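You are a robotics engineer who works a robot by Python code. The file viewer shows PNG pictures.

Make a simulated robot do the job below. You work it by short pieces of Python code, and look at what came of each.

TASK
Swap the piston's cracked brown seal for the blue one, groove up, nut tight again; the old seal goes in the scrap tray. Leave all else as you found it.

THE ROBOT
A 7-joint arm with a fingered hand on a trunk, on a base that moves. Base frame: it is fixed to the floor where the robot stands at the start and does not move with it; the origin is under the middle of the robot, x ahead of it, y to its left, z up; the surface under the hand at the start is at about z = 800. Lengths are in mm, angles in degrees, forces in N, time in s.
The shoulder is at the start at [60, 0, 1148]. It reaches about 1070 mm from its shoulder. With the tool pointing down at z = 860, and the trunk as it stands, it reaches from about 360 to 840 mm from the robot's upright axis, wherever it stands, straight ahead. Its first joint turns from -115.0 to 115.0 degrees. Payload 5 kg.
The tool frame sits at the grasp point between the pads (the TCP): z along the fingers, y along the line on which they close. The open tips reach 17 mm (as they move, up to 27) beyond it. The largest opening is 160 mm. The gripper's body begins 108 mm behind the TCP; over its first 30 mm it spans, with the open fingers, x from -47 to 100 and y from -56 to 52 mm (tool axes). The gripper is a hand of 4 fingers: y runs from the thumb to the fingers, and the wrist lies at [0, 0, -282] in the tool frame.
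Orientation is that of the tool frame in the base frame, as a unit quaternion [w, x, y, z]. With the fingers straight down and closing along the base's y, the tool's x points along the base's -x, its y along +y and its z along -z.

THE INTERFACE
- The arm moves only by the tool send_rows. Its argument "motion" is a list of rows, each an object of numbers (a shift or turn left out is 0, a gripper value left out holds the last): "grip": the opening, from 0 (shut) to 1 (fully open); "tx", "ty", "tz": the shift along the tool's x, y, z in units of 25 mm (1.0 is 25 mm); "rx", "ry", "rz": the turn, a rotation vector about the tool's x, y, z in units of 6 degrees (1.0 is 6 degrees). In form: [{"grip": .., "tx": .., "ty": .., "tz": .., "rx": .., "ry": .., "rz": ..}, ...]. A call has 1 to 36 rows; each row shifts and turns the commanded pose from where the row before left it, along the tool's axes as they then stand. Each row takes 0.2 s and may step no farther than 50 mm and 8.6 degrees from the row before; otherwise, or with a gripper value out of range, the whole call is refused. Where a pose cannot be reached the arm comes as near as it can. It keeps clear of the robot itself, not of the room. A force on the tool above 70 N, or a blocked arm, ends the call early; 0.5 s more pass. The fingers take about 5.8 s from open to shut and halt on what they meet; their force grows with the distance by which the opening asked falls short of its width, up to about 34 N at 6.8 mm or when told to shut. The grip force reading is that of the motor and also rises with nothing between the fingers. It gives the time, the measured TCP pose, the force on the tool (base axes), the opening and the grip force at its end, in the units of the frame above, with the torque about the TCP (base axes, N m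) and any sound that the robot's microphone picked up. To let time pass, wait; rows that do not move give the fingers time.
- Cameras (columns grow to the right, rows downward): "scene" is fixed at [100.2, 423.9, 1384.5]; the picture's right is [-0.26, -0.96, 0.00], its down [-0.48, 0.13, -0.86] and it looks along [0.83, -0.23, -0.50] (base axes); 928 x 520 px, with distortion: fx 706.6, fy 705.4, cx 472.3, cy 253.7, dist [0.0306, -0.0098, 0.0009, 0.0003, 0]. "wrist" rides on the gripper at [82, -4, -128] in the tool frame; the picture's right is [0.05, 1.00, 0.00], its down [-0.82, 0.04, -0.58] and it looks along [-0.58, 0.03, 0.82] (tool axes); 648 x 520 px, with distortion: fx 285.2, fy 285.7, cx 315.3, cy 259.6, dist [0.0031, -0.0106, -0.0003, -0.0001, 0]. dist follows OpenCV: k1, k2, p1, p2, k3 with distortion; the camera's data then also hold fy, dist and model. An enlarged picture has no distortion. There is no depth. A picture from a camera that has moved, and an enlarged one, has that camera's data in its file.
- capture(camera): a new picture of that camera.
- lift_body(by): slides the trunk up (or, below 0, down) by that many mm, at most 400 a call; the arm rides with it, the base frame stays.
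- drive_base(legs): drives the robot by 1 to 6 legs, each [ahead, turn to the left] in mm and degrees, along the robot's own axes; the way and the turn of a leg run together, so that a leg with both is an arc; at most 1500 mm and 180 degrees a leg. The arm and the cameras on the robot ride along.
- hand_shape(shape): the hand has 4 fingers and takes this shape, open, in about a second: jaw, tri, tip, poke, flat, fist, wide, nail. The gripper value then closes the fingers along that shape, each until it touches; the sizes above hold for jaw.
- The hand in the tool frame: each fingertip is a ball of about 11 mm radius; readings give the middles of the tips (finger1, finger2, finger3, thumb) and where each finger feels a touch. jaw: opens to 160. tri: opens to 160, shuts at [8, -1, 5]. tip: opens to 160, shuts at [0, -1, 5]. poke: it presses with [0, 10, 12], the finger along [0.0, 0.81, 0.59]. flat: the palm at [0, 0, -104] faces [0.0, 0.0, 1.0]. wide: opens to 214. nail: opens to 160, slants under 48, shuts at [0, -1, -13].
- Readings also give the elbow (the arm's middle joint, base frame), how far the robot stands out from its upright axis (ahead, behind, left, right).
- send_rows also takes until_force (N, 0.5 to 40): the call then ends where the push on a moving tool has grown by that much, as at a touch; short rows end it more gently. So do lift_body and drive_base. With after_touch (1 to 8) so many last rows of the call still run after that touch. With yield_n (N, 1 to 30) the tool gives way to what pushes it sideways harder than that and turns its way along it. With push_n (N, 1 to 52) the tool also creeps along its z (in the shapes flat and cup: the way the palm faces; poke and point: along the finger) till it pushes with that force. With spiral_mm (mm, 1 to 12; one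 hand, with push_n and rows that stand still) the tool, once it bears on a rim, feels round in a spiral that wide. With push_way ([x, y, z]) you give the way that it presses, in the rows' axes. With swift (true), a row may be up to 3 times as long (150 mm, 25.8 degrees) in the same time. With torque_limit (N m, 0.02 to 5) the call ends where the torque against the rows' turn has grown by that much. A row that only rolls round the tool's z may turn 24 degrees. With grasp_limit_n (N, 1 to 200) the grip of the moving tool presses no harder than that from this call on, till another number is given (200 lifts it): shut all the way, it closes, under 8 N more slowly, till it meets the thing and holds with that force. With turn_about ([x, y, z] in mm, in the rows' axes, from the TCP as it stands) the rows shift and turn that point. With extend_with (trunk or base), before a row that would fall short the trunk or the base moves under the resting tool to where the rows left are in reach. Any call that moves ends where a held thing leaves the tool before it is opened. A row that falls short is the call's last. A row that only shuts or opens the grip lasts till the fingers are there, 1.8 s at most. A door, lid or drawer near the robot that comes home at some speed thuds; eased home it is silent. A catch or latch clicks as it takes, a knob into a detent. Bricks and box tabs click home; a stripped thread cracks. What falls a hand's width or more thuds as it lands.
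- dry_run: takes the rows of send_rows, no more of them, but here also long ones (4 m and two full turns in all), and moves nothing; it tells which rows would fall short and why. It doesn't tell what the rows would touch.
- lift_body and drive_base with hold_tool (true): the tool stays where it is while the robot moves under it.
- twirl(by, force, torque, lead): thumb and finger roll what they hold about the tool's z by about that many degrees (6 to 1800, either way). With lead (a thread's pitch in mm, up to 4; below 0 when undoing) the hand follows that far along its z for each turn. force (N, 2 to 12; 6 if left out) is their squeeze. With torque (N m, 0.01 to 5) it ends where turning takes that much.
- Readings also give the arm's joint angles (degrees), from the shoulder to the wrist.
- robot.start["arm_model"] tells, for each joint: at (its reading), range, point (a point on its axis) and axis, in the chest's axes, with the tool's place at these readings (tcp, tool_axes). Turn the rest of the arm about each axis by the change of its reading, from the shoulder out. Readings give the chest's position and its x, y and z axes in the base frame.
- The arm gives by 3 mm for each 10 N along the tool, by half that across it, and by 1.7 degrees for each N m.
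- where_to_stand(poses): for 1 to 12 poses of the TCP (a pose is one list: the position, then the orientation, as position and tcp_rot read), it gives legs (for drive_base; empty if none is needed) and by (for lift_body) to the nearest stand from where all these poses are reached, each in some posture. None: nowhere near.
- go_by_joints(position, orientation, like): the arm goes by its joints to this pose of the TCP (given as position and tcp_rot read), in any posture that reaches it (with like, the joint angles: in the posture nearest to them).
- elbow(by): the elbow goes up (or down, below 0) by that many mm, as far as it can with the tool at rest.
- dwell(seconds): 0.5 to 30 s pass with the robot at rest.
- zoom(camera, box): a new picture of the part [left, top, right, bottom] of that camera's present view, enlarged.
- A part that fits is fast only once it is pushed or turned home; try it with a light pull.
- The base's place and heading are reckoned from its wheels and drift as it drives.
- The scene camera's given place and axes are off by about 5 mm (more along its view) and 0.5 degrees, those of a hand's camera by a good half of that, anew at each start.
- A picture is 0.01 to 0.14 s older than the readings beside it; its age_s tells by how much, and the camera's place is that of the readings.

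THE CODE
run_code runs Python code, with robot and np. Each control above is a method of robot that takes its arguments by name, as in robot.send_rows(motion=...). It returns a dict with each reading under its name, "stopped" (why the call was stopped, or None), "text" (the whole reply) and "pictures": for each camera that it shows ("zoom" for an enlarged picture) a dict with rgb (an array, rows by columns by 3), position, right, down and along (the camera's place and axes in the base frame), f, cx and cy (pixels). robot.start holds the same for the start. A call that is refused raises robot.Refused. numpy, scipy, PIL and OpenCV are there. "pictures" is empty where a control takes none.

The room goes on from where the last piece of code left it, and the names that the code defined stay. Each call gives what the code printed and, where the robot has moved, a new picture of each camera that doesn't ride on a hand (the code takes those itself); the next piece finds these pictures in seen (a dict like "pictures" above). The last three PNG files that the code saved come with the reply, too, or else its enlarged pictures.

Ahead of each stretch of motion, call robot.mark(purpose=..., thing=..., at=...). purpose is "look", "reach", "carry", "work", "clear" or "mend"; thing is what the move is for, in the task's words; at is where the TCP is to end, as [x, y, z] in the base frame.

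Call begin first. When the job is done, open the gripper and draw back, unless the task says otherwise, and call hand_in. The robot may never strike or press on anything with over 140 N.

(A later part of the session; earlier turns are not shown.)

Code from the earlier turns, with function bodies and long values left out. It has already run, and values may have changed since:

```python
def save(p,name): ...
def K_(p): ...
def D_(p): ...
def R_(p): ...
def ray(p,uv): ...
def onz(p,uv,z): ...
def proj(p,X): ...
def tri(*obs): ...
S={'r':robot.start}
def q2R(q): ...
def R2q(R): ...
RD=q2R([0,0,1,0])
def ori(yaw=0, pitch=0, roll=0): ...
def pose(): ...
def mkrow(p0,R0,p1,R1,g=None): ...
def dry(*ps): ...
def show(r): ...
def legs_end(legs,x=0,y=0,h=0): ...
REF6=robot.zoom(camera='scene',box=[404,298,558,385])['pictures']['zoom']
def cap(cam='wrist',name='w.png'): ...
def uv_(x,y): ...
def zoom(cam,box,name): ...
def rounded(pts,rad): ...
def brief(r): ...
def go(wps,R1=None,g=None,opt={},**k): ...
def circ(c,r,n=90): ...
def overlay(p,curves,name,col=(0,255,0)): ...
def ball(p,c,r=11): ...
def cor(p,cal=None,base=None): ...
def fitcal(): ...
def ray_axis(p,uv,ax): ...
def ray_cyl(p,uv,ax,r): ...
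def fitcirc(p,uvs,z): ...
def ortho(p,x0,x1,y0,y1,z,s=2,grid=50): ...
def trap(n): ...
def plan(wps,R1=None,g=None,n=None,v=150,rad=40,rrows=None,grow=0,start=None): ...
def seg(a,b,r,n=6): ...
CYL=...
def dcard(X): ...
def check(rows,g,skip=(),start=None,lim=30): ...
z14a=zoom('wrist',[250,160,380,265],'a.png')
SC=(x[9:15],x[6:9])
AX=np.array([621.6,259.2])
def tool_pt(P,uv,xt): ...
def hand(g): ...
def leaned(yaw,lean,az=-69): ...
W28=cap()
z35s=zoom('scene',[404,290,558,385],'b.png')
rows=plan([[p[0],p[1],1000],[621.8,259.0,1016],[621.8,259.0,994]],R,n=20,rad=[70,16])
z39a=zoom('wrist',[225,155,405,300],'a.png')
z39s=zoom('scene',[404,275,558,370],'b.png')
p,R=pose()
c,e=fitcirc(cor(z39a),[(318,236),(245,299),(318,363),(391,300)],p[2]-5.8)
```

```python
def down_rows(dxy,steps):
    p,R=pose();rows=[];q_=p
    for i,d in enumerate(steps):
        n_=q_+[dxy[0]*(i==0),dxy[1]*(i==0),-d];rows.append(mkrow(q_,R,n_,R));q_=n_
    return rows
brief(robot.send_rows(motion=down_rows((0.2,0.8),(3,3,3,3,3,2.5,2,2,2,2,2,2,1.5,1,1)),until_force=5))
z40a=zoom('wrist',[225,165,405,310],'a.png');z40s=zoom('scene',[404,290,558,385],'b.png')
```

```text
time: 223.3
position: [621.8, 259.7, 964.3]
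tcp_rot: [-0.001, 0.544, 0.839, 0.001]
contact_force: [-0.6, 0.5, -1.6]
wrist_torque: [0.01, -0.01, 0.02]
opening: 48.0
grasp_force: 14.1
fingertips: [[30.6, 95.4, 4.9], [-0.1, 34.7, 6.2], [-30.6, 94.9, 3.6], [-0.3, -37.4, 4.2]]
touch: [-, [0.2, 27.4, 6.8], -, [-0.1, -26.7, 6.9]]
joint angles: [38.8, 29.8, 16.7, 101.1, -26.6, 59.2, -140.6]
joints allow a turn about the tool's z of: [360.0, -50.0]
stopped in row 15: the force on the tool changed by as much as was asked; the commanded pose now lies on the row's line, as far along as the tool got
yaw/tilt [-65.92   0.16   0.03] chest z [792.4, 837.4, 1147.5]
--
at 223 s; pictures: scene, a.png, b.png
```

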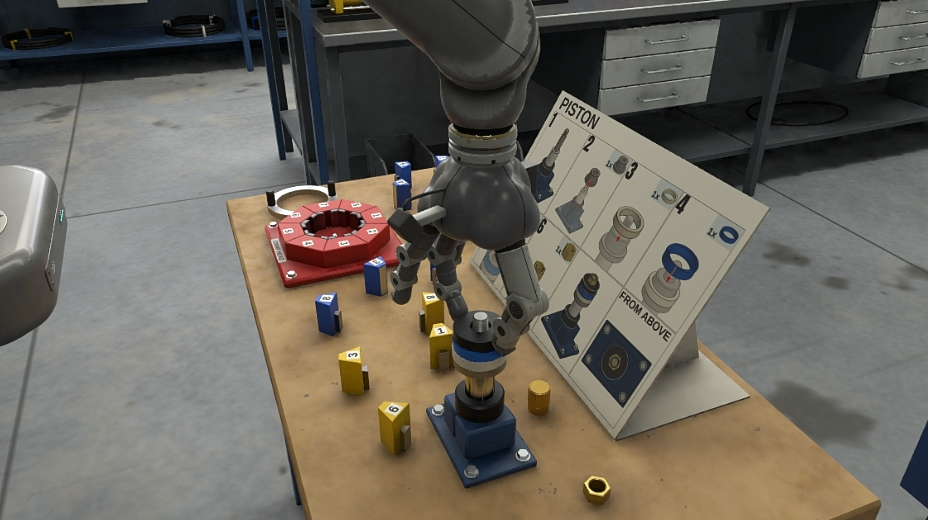

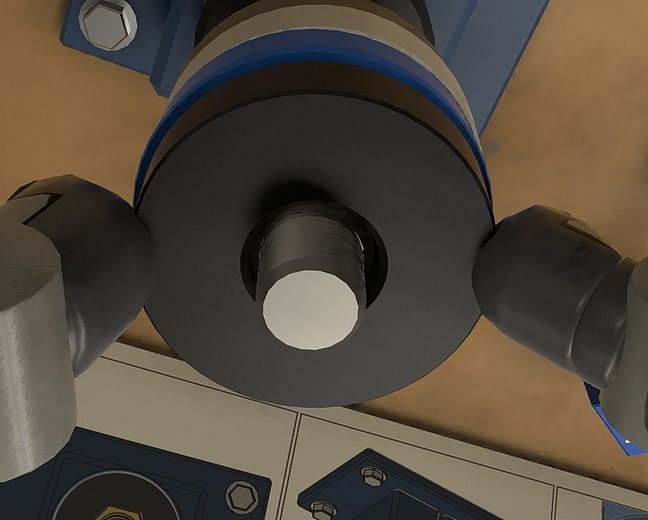

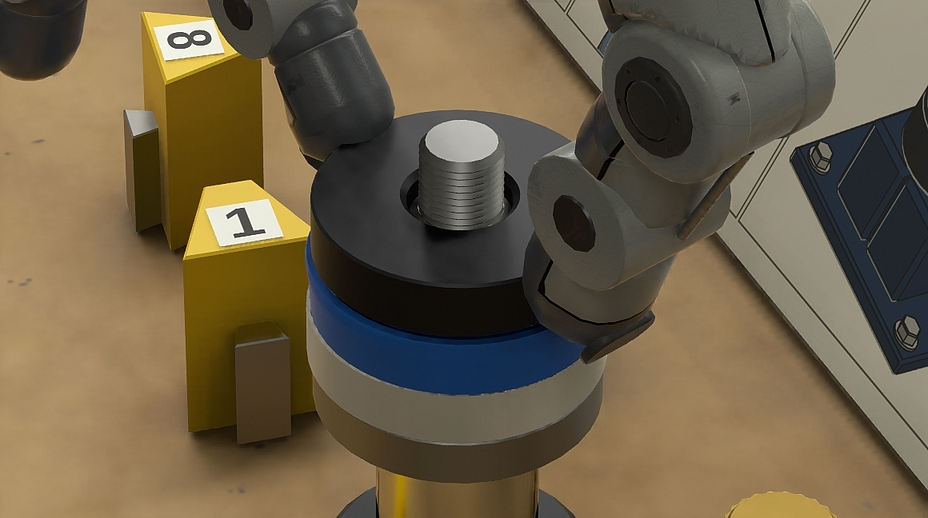

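```python
brief(robot.send_rows(motion=[dict(tz=1.3/25),dict(tz=1.2/25)]))
robot.mark(purpose='clear',thing='black washer',at=[622,259,1005])
brief(robot.send_rows(motion=[dict(grip=65/160)]))
z41s=zoom('scene',[404,298,558,385],'b.png');save(REF6,'a.png')
H=np.array([onz(cor(z14a),u,812.6) for u in [(266,159),(361,215),(353,316),(261,358),(171,311),(169,208)]]);c=H.mean(0);print(c,np.linalg.norm(H-c,axis=1),np.degrees(np.arctan2(*(H-c)[:,1::-1].T)))
print(onz(cor(W28),(402,131),813))
CYL['piston']=(621.6,259.2,30,957)
p,R=pose()
rows=plan([[p[0],p[1],1018],[490,215,1005],[511,165,875],[511,165,838]],ori(-179),g=32,n=24,rad=[18,60,25],rrows=(2,20),grow=5);check(rows,65)
```

```text
time: 223.7
position: [622.5, 259.2, 962.4]
tcp_rot: [-0.001, 0.544, 0.839, 0.0]
contact_force: [-1.3, 1.4, 4.2]
wrist_torque: [-0.01, 0.02, -0.03]
opening: 48.1
grasp_force: 14.1
fingertips: [[30.6, 95.4, 4.9], [-0.1, 34.7, 6.2], [-30.6, 94.9, 3.6], [-0.4, -36.0, 3.6]]
touch: [-, [0.3, 26.6, 6.2], -, [-0.7, -27.1, 6.1]]
joint angles: [38.8, 29.9, 16.7, 101.1, -26.6, 59.0, -140.5]
joints allow a turn about the tool's z of: [360.0, -50.0]
yaw/tilt [-65.92   0.1   -0.06] chest z [792.5, 837.8, 1147.6]
--
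time: 225.5
position: [622.3, 259.0, 962.5]
tcp_rot: [-0.001, 0.544, 0.839, 0.001]
contact_force: [0.2, -0.7, 0.6]
mean force: [0.0, -0.01, 0.44]
wrist_torque: [0.01, 0.01, 0.01]
opening: 64.0
grasp_force: 0.2
fingertips: [[30.0, 123.6, -12.9], [-0.5, 43.2, 5.8], [-30.7, 122.6, -14.2], [0.2, -44.7, 3.5]]
joint angles: [38.8, 29.9, 16.7, 101.1, -26.6, 59.2, -140.6]
joints allow a turn about the tool's z of: [360.0, -50.0]
yaw/tilt [-65.92   0.16   0.03] chest z [792.5, 837.4, 1147.5]
--
[511.25 166.64 812.6 ] [14.1  14.13 13.89 13.96 14.11 13.97] [   0.18  -58.99 -120.47 -179.99  121.84   59.62]
[512.64 165.3  813.  ]
clear {('thumb', 'piston'): (1.3, 0), ('thumb', 'stud'): (21.9, 0), ('finger', 'piston'): (1.1, 0), ('finger', 'stud'): (22.1, 1), ('spare', 'card'): (11.4, 17), ('thumb', 'nut'): (21.5, 23), ('finger', 'nut'): (22.5, 23)} max turn 8.1 max step 19.1
at 226 s; pictures: scene, b.png, a.png
```

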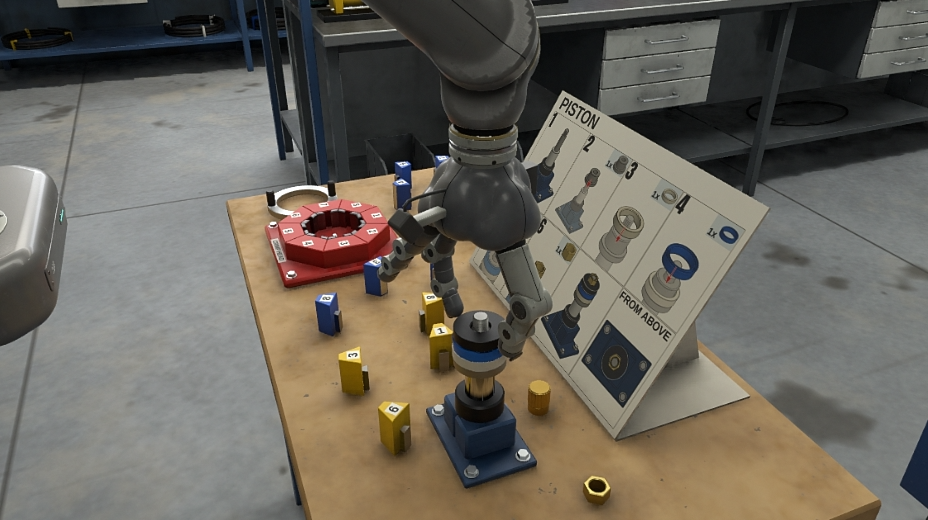

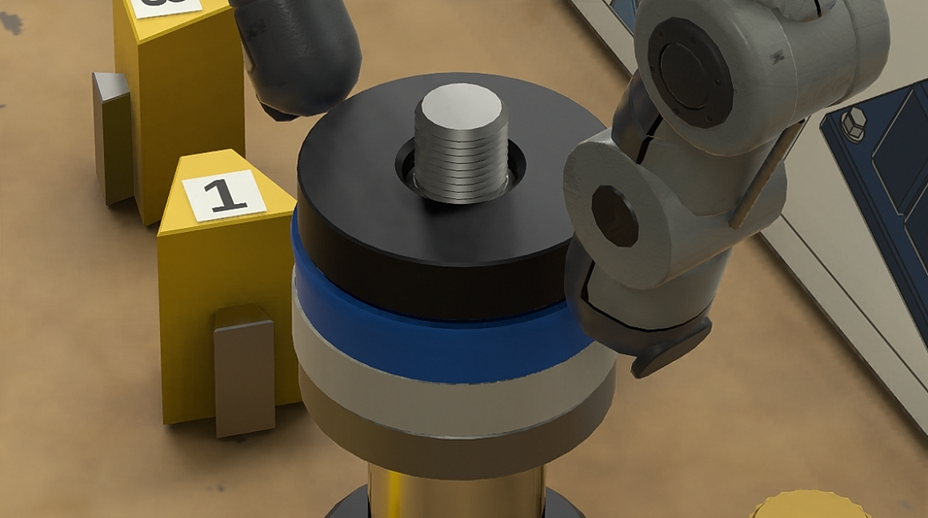

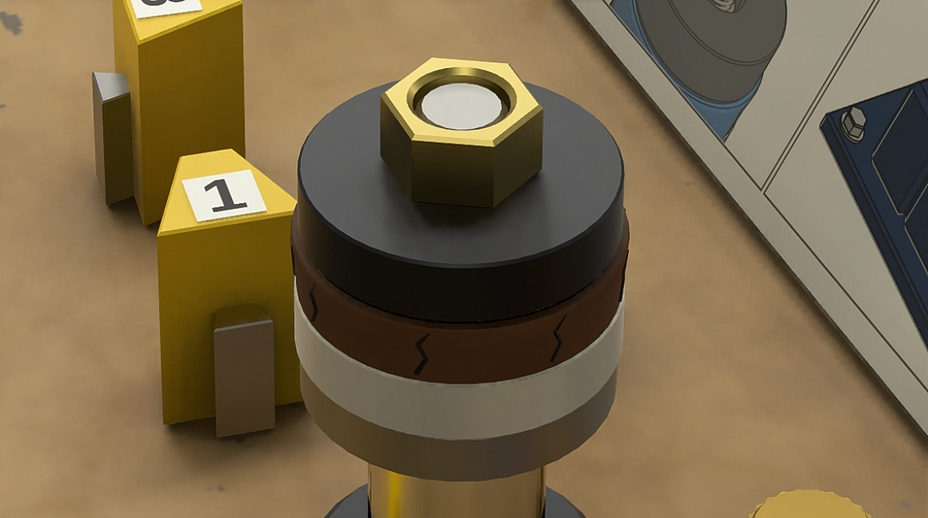

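```python
rows=plan([[p[0],p[1],1018],[485,222,1003],[510.5,166,872],[511.3,165.8,838]],ori(-180),g=32,n=24,rad=[18,60,25],rrows=(1,19),grow=5);check(rows,65)
robot.mark(purpose='reach',thing='nut',at=[511.3,165.8,818])
brief(robot.send_rows(motion=rows))
z42a=zoom('wrist',[250,165,380,270],'a.png');z42s=zoom('scene',[520,400,730,520],'b.png')
```

```text
clear {('thumb', 'piston'): (1.3, 0), ('thumb', 'stud'): (21.9, 0), ('finger', 'piston'): (1.1, 0), ('finger', 'stud'): (22.1, 1), ('spare', 'card'): (17.0, 23), ('thumb', 'nut'): (22.2, 23), ('finger', 'nut'): (21.8, 23)} max turn 8.1 max step 19.3
time: 230.8
position: [512.0, 165.0, 836.2]
tcp_rot: [-0.001, 1.0, 0.005, 0.002]
contact_force: [0.6, 0.8, -0.3]
wrist_torque: [-0.01, 0.02, 0.03]
opening: 31.6
grasp_force: 0.1
fingertips: [[30.6, 125.2, -15.9], [0.7, 25.9, 6.1], [-29.2, 118.9, -8.8], [-0.4, -28.2, 4.4]]
joint angles: [27.9, 56.6, -6.9, 71.8, -8.9, 61.1, -46.5]
joints allow a turn about the tool's z of: [270.0, -150.0]
yaw/tilt [-179.43    0.23   -0.11] chest z [792.4, 837.4, 1147.5]
--
at 231 s; pictures: scene, a.png, b.png
```

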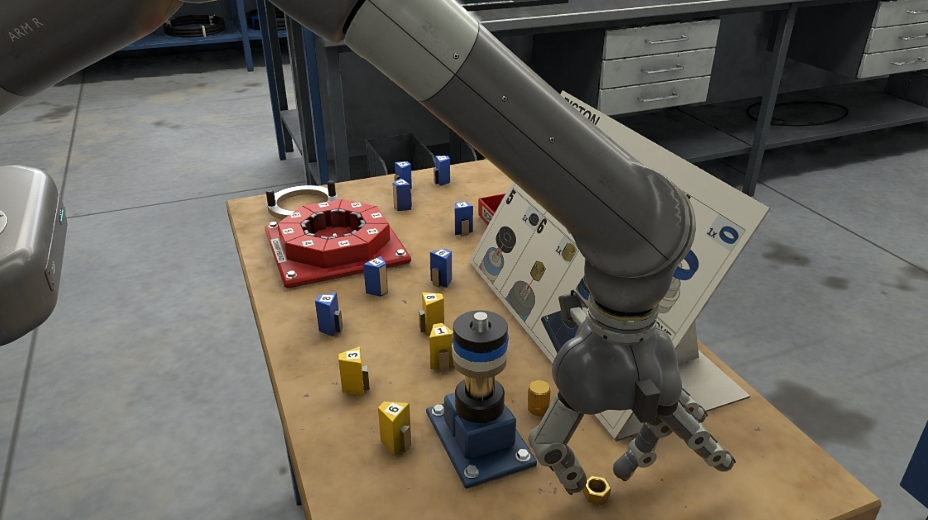

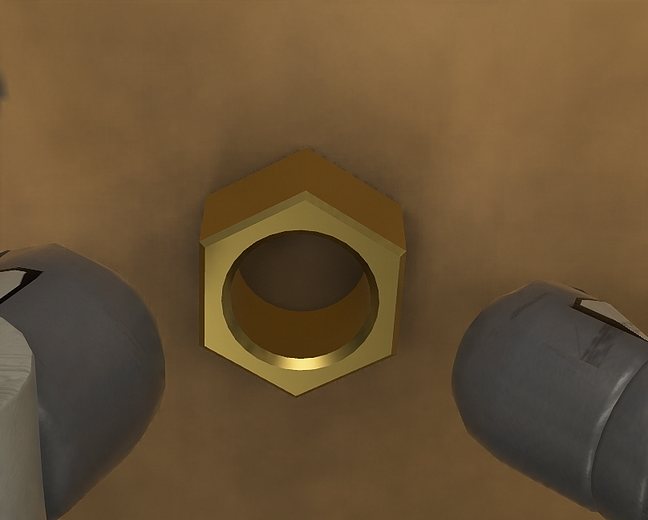

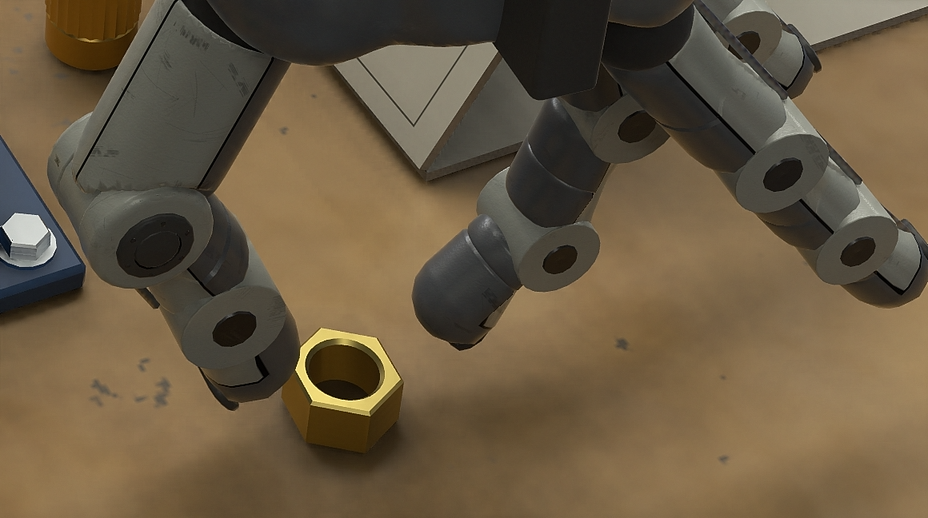

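```python
c=onz(cor(z42a),(301,294),812.8);p,R=pose();t=R.inv().apply(np.r_[c[:2],818]-p);print(c,t)
rows=[dict(tx=float(t[0]+.1)/25,ty=float(t[1]+.4)/25,tz=5/25)]+[dict(tz=d/25) for d in (5,3,2,1.5,1,1,1,1,1)]
brief(robot.send_rows(motion=rows,until_force=3))
z43a=zoom('wrist',[250,180,380,285],'a.png')
c=onz(cor(z43a),(305,292),812.8)
```

```text
[512.88 165.22 812.8 ] [ 0.81 -0.18 18.2 ]
time: 232.9
position: [512.5, 166.1, 818.5]
tcp_rot: [-0.001, 1.0, 0.005, 0.002]
contact_force: [0.4, 0.4, 1.0]
wrist_torque: [0.06, 0.0, 0.0]
opening: 31.6
grasp_force: 0.3
fingertips: [[30.6, 125.2, -15.9], [0.7, 25.9, 6.1], [-29.9, 124.5, -14.4], [-0.4, -28.2, 4.4]]
touch: [-, -, -, [-5.1, -31.9, 18.7]]
joint angles: [28.0, 58.1, -6.7, 71.6, -8.4, 59.6, -46.0]
joints allow a turn about the tool's z of: [270.0, -150.0]
stopped in row 8: the force on the tool changed by as much as was asked; the commanded pose now lies on the row's line, as far along as the tool got
yaw/tilt [-179.43    0.23   -0.11] chest z [792.4, 837.5, 1147.5]
--
at 233 s; pictures: scene, a.png
```

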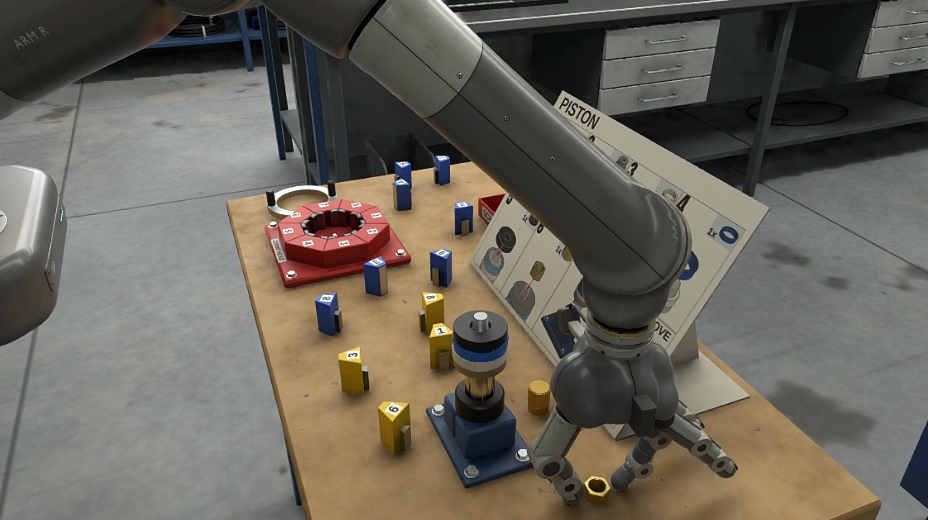

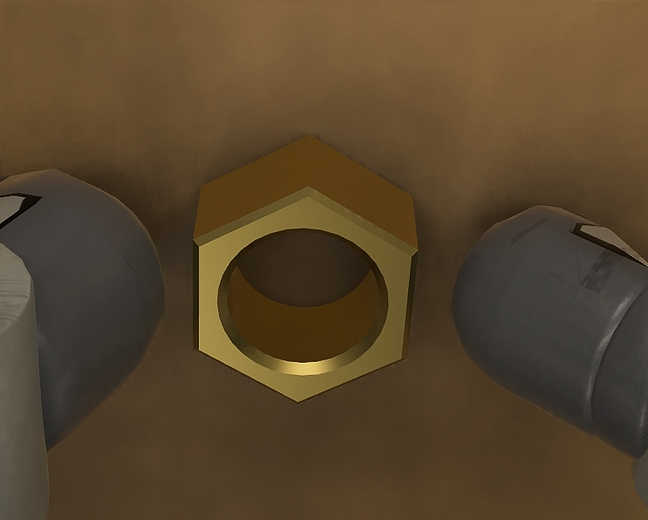

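```python
brief(robot.send_rows(motion=[dict(tz=-0.3/25),dict(grip=0.0)],grasp_limit_n=8))
z44a=zoom('wrist',[250,180,380,285],'a.png')
robot.mark(purpose='carry',thing='nut onto the stud',at=[622,259.2,982])
brief(robot.send_rows(motion=[dict(tz=-d/25) for d in (3,6,8,6)]))
z45a=zoom('wrist',[250,180,380,285],'b.png');z45s=zoom('scene',[520,400,730,520],'c.png')
```

```text
time: 234.4
position: [512.5, 166.2, 818.4]
tcp_rot: [-0.001, 1.0, 0.005, 0.002]
contact_force: [0.3, 0.4, 0.5]
wrist_torque: [0.05, 0.01, 0.04]
opening: 21.0
grasp_force: 8.4
fingertips: [[30.4, 114.8, -6.8], [-0.3, 19.6, 6.0], [-29.4, 114.2, -6.4], [0.7, -23.4, 3.9]]
touch: [-, [0.0, 12.7, 6.0], -, [-0.5, -14.5, 6.1]]
joint angles: [28.0, 58.1, -6.7, 71.6, -8.4, 59.5, -46.0]
joints allow a turn about the tool's z of: [270.0, -150.0]
yaw/tilt [-179.43    0.23   -0.11] chest z [792.4, 837.5, 1147.5]
--
time: 235.7
position: [514.8, 165.6, 842.4]
tcp_rot: [-0.001, 1.0, 0.005, 0.002]
contact_force: [-0.6, -0.7, 0.0]
wrist_torque: [0.05, -0.02, 0.01]
opening: 21.0
grasp_force: 7.6
fingertips: [[30.6, 98.2, 2.9], [-0.3, 19.6, 6.0], [-30.4, 95.9, 4.7], [0.7, -23.4, 3.9]]
touch: [-, [0.6, 12.2, 6.2], -, [-0.2, -11.8, 4.3]]
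joint angles: [27.8, 55.8, -6.9, 72.2, -9.1, 61.6, -46.5]
joints allow a turn about the tool's z of: [270.0, -150.0]
yaw/tilt [-179.43    0.23   -0.11] chest z [792.4, 837.3, 1147.5]
--
at 236 s; pictures: scene, a.png, b.png, c.png
```

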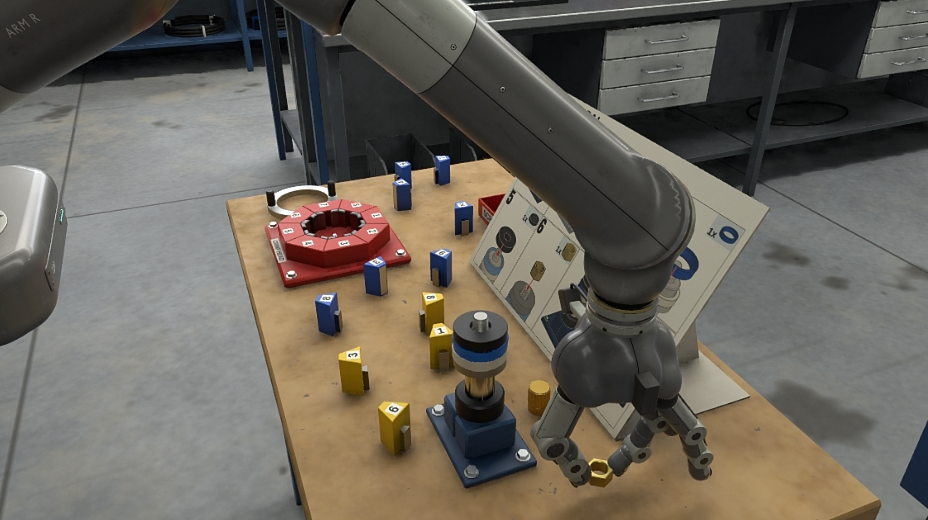

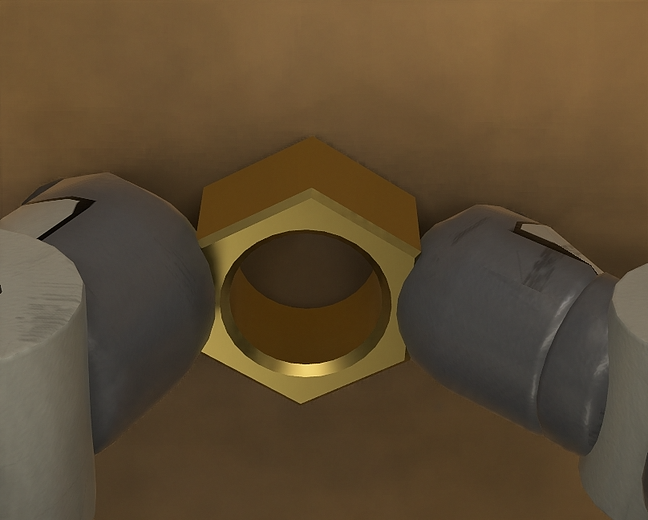

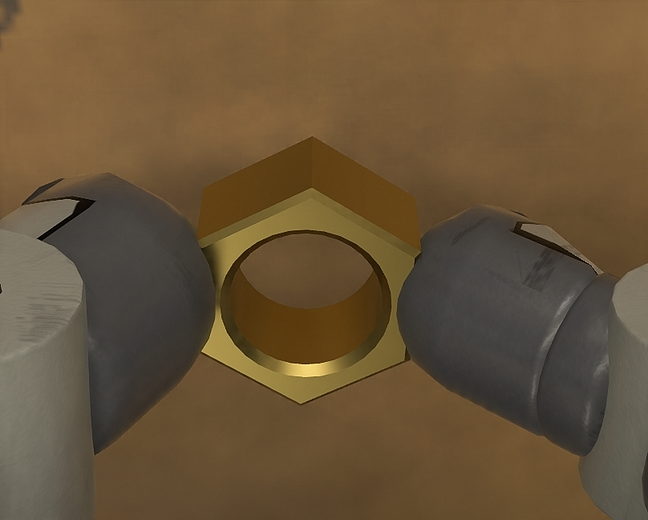

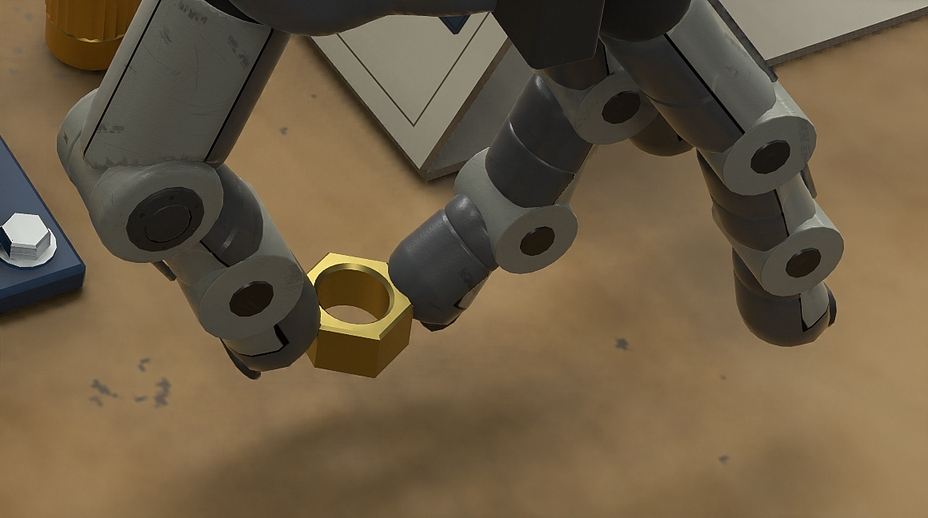

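```python
del CYL['nut']
p,R=pose()
rows=plan([[508,172,890],[505,220,1005],[622,259.2,1016],[622,259.2,994]],ori(-60),n=26,rad=[25,60,16],rrows=(7,26));check(rows,22)
```

```text
clear {('spare', 'card'): (13.2, 0), ('finger', 'stud'): (9.0, 25), ('thumb', 'stud'): (10.0, 25), ('thumb', 'piston'): (18.0, 25), ('finger', 'piston'): (18.0, 25)} max turn 8.0 max step 14.7
at 236 s; pictures: none, as the robot has not moved
```

```python
brief(robot.send_rows(motion=rows))
z46a=zoom('wrist',[225,145,405,290],'a.png');z46s=zoom('scene',[404,275,558,370],'b.png')
```

```text
time: 241.3
position: [621.4, 258.4, 992.3]
tcp_rot: [0.002, 0.504, 0.864, 0.0]
contact_force: [0.1, 0.6, -0.8]
wrist_torque: [-0.01, -0.02, -0.01]
opening: 21.0
grasp_force: 7.6
fingertips: [[29.9, 94.4, 3.9], [-0.3, 19.6, 6.0], [-30.4, 95.9, 4.7], [0.7, -23.4, 3.9]]
touch: [-, [-0.2, 12.6, 5.6], -, [0.8, -12.2, 3.8]]
joint angles: [40.1, 27.7, 18.2, 99.7, -27.4, 63.5, -147.6]
joints allow a turn about the tool's z of: [360.0, -40.0]
yaw/tilt [-60.51  -0.2    0.12] chest z [792.5, 837.3, 1147.5]
--
at 241 s; pictures: scene, a.png, b.png
```

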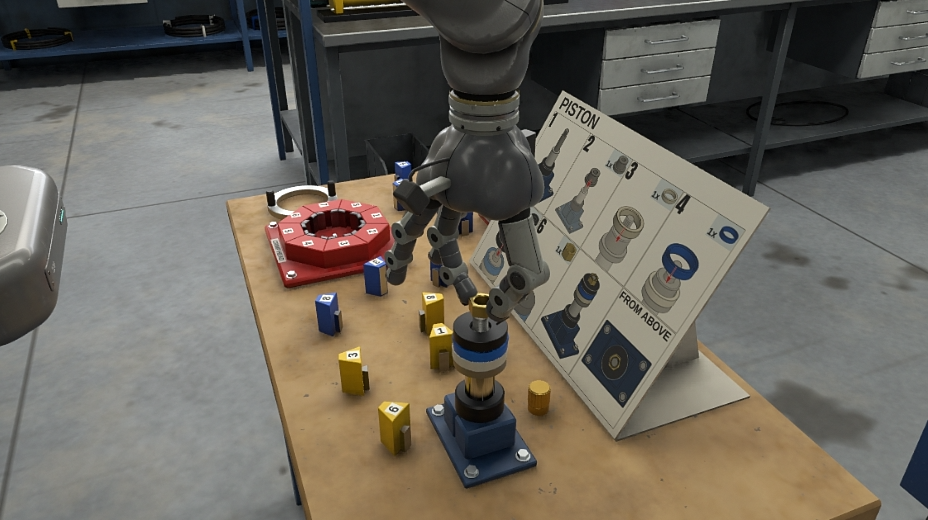

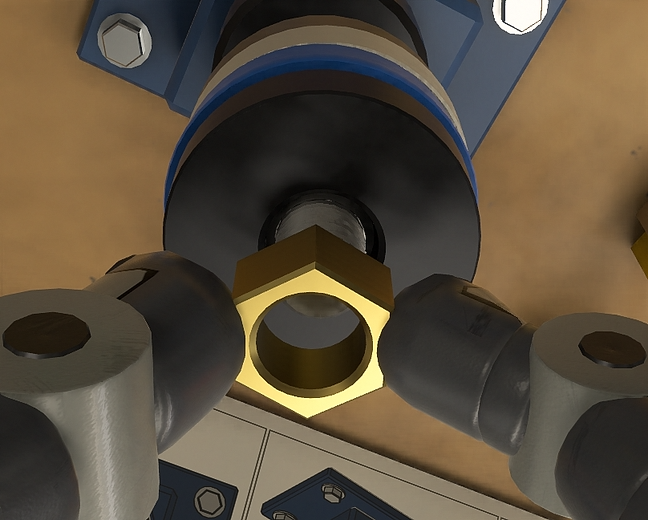

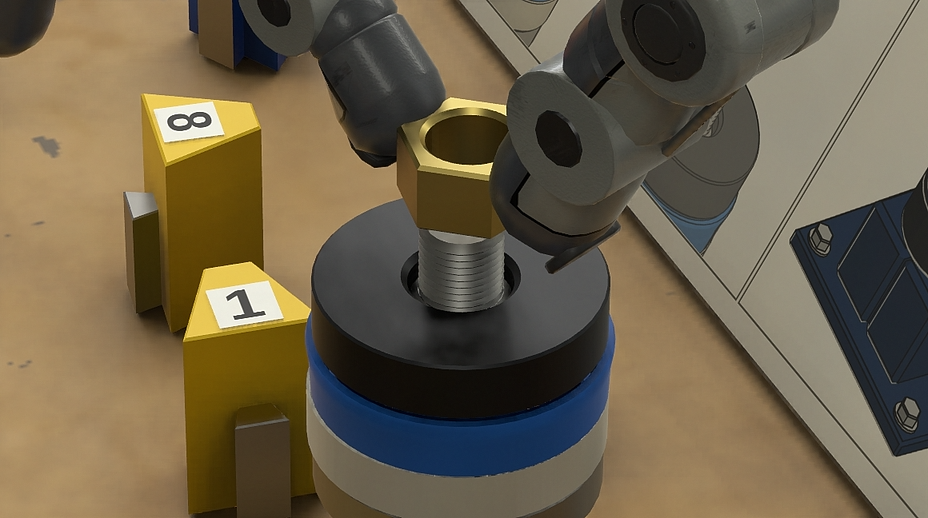

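```python
p,R=pose()
n_=onz(cor(z46a),(312,345),p[2]-5.6);w_,e=fitcirc(cor(z46a),[(322,90),(163,232),(480,236),(473,282)],956.2);print(n_,w_,e,w_[:2]-n_[:2])
print(ray_axis(cor(z46s,*SC),(468,136),AX),tri((cor(z46a),(312,345)),(cor(z46s,*SC),(468,136))))
```

```text
[621.48 257.3  986.7 ] [622.02 259.3   28.13] 0.14 [0.55 2.  ]
(0.89, 989.0) (array([620.62, 258.65, 989.48]), [0.09, 0.09])
at 241 s; pictures: none, as the robot has not moved
```

```python
brief(robot.send_rows(motion=down_rows((0.3,1.3),(1.5,1.5,1.5,1.5,1.5,1,1,1,1,1,1)),until_force=3))
z47a=zoom('wrist',[250,180,380,285],'a.png');z47s=zoom('scene',[404,275,558,370],'b.png')
```

```text
time: 244.2
position: [622.0, 259.9, 981.1]
tcp_rot: [0.0, 0.504, 0.864, 0.0]
contact_force: [0.3, -0.1, 0.5]
wrist_torque: [0.02, -0.04, 0.01]
opening: 21.4
grasp_force: 8.2
fingertips: [[29.9, 94.4, 3.9], [-0.3, 19.6, 6.0], [-30.4, 95.9, 4.7], [0.7, -23.4, 3.9]]
touch: [-, [-0.1, 12.3, 6.2], -, [0.2, -12.5, 4.4]]
joint angles: [40.0, 28.5, 18.0, 100.6, -27.2, 61.5, -146.6]
joints allow a turn about the tool's z of: [360.0, -40.0]
stopped in row 11: the force on the tool changed by as much as was asked; the commanded pose now lies on the row's line, as far along as the tool got
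yaw/tilt [-60.51   0.     0.  ] chest z [792.5, 837.5, 1147.5]
--
at 244 s; pictures: scene, a.png, b.png
```

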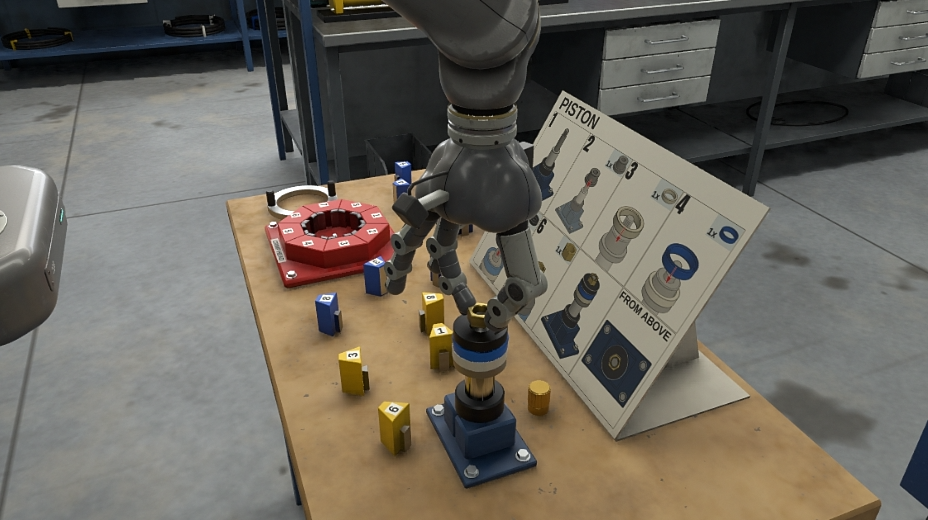

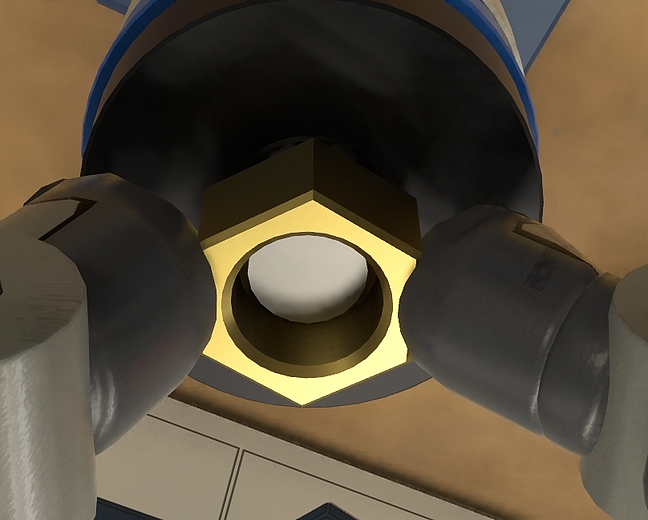

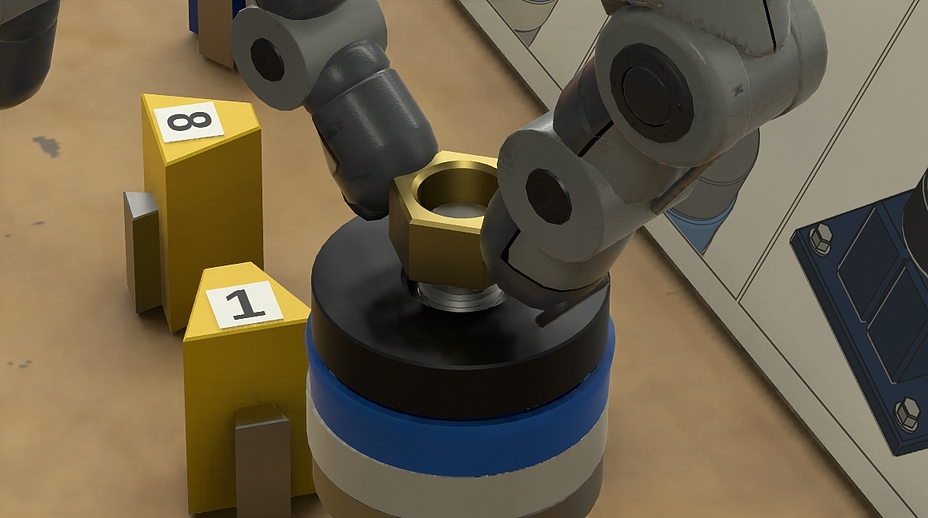

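```python
robot.mark(purpose='work',thing='nut: screw it down tight',at=[622,259.6,975.3])
def turn_rows(deg,dz=0,mx=24):
    n=int(np.ceil(abs(deg)/mx))+1;w=np.ones(n);w[0]=w[-1]=.5;w/=w.sum()
    return [dict(rz=float(deg*k/6),**({'tz':float(dz*k/25)} if dz else {})) for k in w]
rows=[dict(tz=0.4/25)]+turn_rows(300,1.25,20)
print(robot.dry_run(motion=rows)['text']);check(rows,24)
try: brief(robot.send_rows(motion=rows,torque_limit=0.2))
except robot.Refused as e: print('refused',e)
z48a=zoom('wrist',[250,180,380,285],'a.png');z48s=zoom('scene',[404,275,558,370],'b.png')
```

```text
every row is in reach
fingertips at the last pose, as now bent (base frame): [[592.0, 355.0, 975.0], [621.0, 280.0, 973.0], [652.0, 355.0, 974.0], [621.0, 237.0, 975.0]]
clear {('thumb', 'piston'): (3.4, 16), ('thumb', 'stud'): (1.9, 16), ('finger', 'piston'): (3.4, 16), ('finger', 'stud'): (0.6, 8)} max turn 20.0 max step 0.4
time: 248.2
position: [621.9, 259.9, 979.3]
tcp_rot: [0.001, 0.003, 1.0, -0.001]
contact_force: [1.0, -0.1, 1.5]
wrist_torque: [0.0, -0.01, 0.01]
opening: 21.5
grasp_force: 8.0
fingertips: [[29.9, 94.4, 3.9], [0.2, 18.7, 6.0], [-30.4, 95.9, 4.7], [0.7, -23.4, 3.9]]
touch: [-, [-0.4, 10.3, 5.6], -, [-0.4, -13.0, 4.4]]
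joint angles: [-11.0, 36.8, -49.3, 100.6, 14.0, 67.9, 117.9]
joints allow a turn about the tool's z of: [130.0, -340.0]
yaw/tilt [-0.34 -0.11 -0.11] chest z [792.5, 837.4, 1147.5]
--
at 248 s; pictures: scene, a.png, b.png
```

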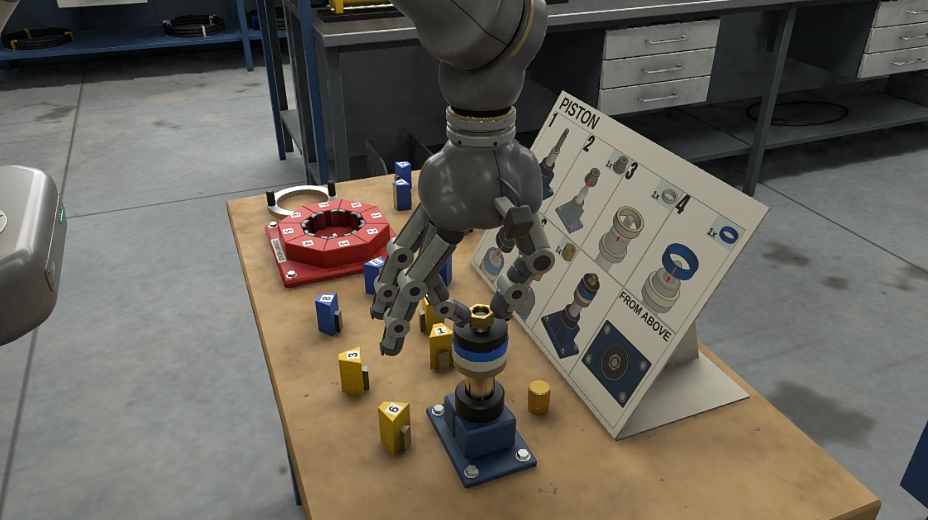

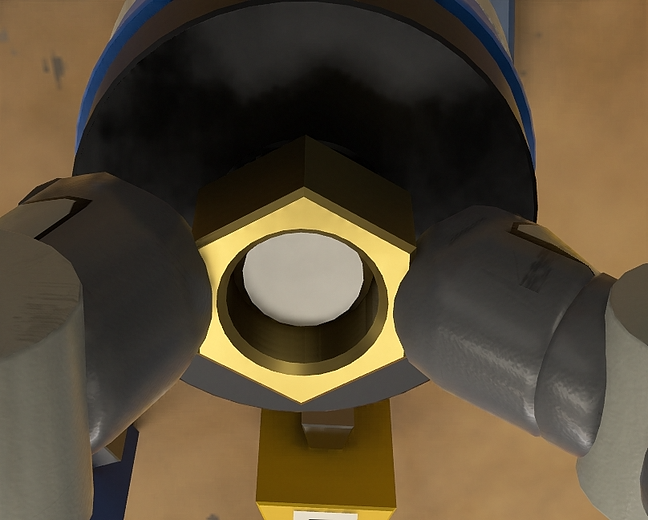

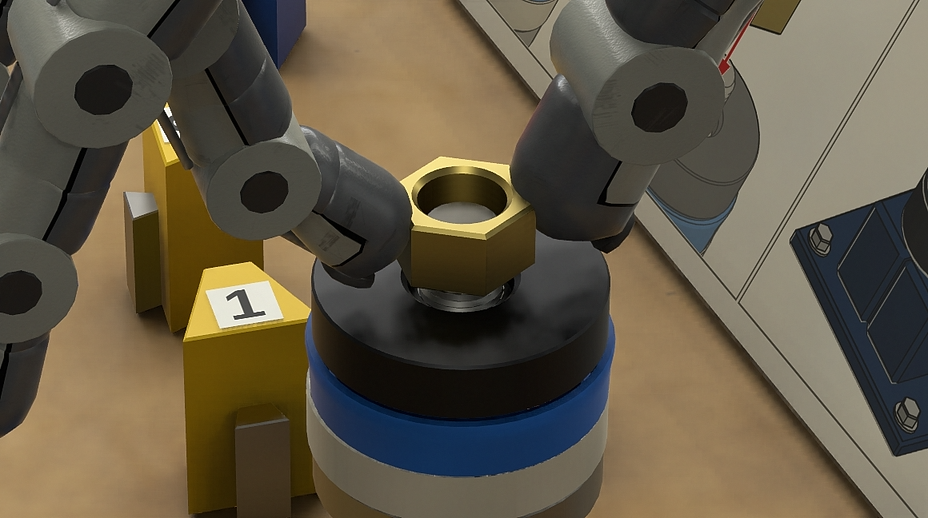

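```python
print('nut top',ray_axis(cor(z48s,*SC),(461,197),AX),'tight',ray_axis(cor(REF6,*SC),(461,98),AX))
def short(r):
    S['r']=r;p,R=pose();print(r['position'],'yaw',(R*RD.inv()).as_euler('ZYX',degrees=True),'F',r['contact_force'],'T',r['wrist_torque'],'open',r['opening'],r['grasp_force'],r['stopped'],r['joint angles'],r.get('touch'),r.get('sound'));return r
for i in range(3):
    short(robot.send_rows(motion=[dict(grip=34/160)]+turn_rows(-300)+[dict(grip=0.0)],grasp_limit_n=8))
    r=short(robot.send_rows(motion=turn_rows(300,1.05,22),torque_limit=0.15))
    if r['stopped'] or abs(r['contact_force'][2])>6: break
z49a=zoom('wrist',[250,180,380,285],'a.png');z49s=zoom('scene',[404,298,558,385],'b.png')
```

```text
nut top (-0.24, 975.4) tight (-0.14, 971.2)
[620.8, 260.6, 978.6] yaw [-60.41  -0.29  -0.5 ] F [-1.2, 0.0, 0.0] T [0.02, -0.03, 0.0] open 20.9 8.2 None [40.3, 28.4, 18.4, 101.0, -27.5, 60.7, -146.3] [None, [0.0, 12.3, 6.1], None, [-0.4, -12.2, 4.1]] None
[622.1, 259.8, 977.0] yaw [-0.46  0.34 -0.35] F [-0.9, -3.3, -0.1] T [0.0, 0.02, 0.04] open 20.4 8.2 None [-11.1, 36.7, -49.2, 101.1, 14.3, 66.9, 118.3] [None, [-0.5, 11.7, 5.7], None, [1.1, -12.1, 4.2]] None
[622.6, 260.0, 977.0] yaw [-60.41  -0.35   0.07] F [-0.4, -0.5, 0.1] T [0.0, -0.01, 0.01] open 21.3 8.4 None [40.6, 28.7, 18.7, 100.8, -27.4, 60.9, -146.5] [None, [-0.2, 11.8, 6.2], None, [-0.4, -12.0, 3.9]] None
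[619.9, 258.5, 977.0] yaw [-0.57  0.11 -0.23] F [-0.5, -3.3, -0.4] T [-0.04, -0.02, 0.0] open 21.7 7.9 None [-11.1, 36.9, -49.2, 101.0, 14.4, 67.0, 118.2] [None, [0.2, 12.2, 5.6], None, [0.5, -12.7, 4.1]] None
[620.9, 260.6, 975.6] yaw [-60.16  -0.13  -0.45] F [0.1, 0.4, -0.6] T [0.01, 0.0, 0.03] open 20.1 8.4 None [40.6, 28.7, 18.8, 101.1, -27.7, 60.5, -146.1] [None, [0.1, 11.7, 5.9], None, [1.3, -12.1, 4.7]] None
[620.6, 260.2, 975.2] yaw [-0.46  0.23 -0.23] F [0.1, 0.5, -0.4] T [-0.05, 0.05, 0.02] open 18.7 7.6 None [-11.0, 37.0, -49.1, 101.1, 14.5, 66.8, 118.2] [None, [-1.3, 10.9, 6.3], None, [-0.3, -16.2, 8.2]] None
at 275 s; pictures: scene, a.png, b.png
```

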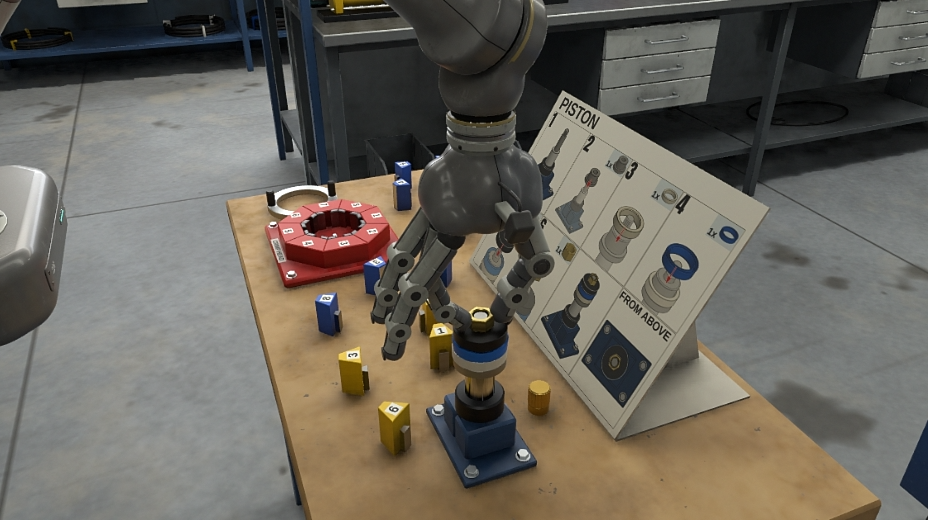

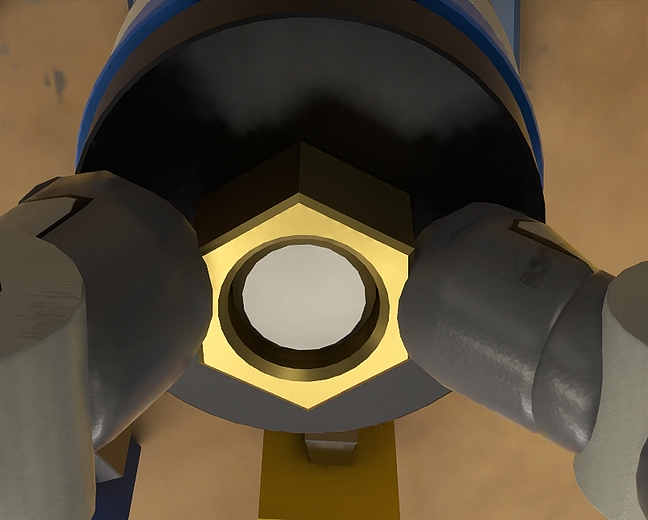

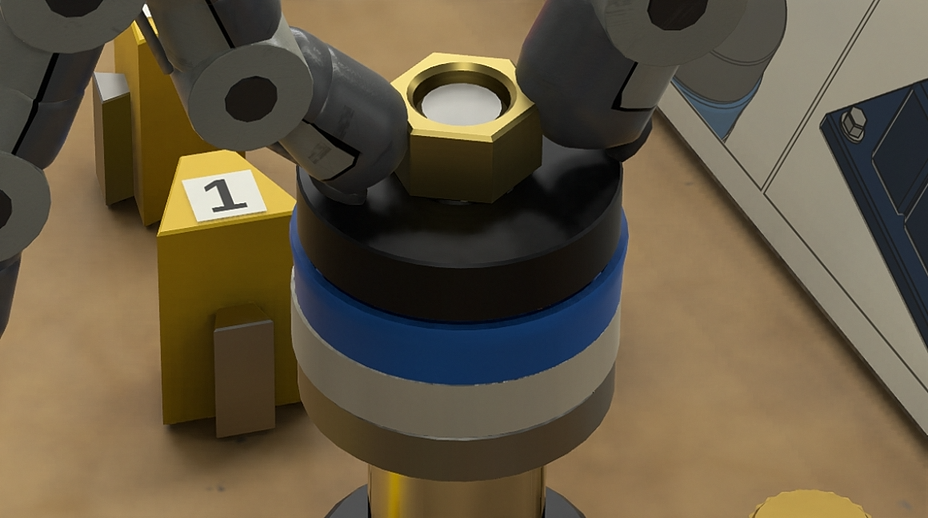

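```python
def hexang(p,pts,z):
    H=np.array([onz(p,u,z) for u in pts]);return H
print(ray_axis(cor(z49s,*SC),(461,93.5),AX))
H=hexang(cor(z49a),[(299,193),(308,410)],970.5);print(np.degrees(np.arctan2(*(H[1]-H[0])[1::-1])))
rows=[dict(grip=34/160)]+turn_rows(-305,-0.4)+[dict(grip=0.0)]
short(robot.send_rows(motion=rows,grasp_limit_n=22))
z50a=zoom('wrist',[250,180,380,285],'c.png')
rows=turn_rows(160,0.2,20)+[dict(rz=1.0)]*16
r=brief(robot.send_rows(motion=rows,torque_limit=0.2))
z51a=zoom('wrist',[250,180,380,285],'a.png');z51s=zoom('scene',[404,298,558,385],'b.png')
```

```text
(-0.15, 972.2)
3.8993757438033447
[619.6, 258.6, 975.8] yaw [-55.28  -0.21  -0.41] F [-0.6, -0.7, 0.6] T [-0.06, 0.02, -0.01] open 19.8 8.7 None [41.6, 28.9, 19.9, 101.2, -28.4, 60.3, -150.4] [None, [-0.5, 14.2, 5.5], None, [1.3, -14.7, 7.8]] None
time: 286.3
position: [622.0, 257.2, 974.7]
tcp_rot: [0.002, -0.411, 0.912, -0.002]
contact_force: [1.7, -3.3, -0.4]
wrist_torque: [-0.05, -0.06, 0.15]
opening: 18.6
grasp_force: 21.3
fingertips: [[29.8, 95.2, 5.3], [-0.8, 20.5, 5.5], [-29.6, 94.4, 4.5], [0.5, -20.5, 4.0]]
touch: [-, [0.8, 14.0, 7.7], -, [0.3, -15.1, 7.8]]
joint angles: [-2.0, 32.7, -36.3, 100.5, 6.3, 63.8, 77.0]
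joints allow a turn about the tool's z of: [180.0, -290.0]
yaw/tilt [48.52 -0.11 -0.3 ] chest z [792.4, 837.1, 1147.6]
--
at 286 s; pictures: scene, c.png, a.png, b.png
```

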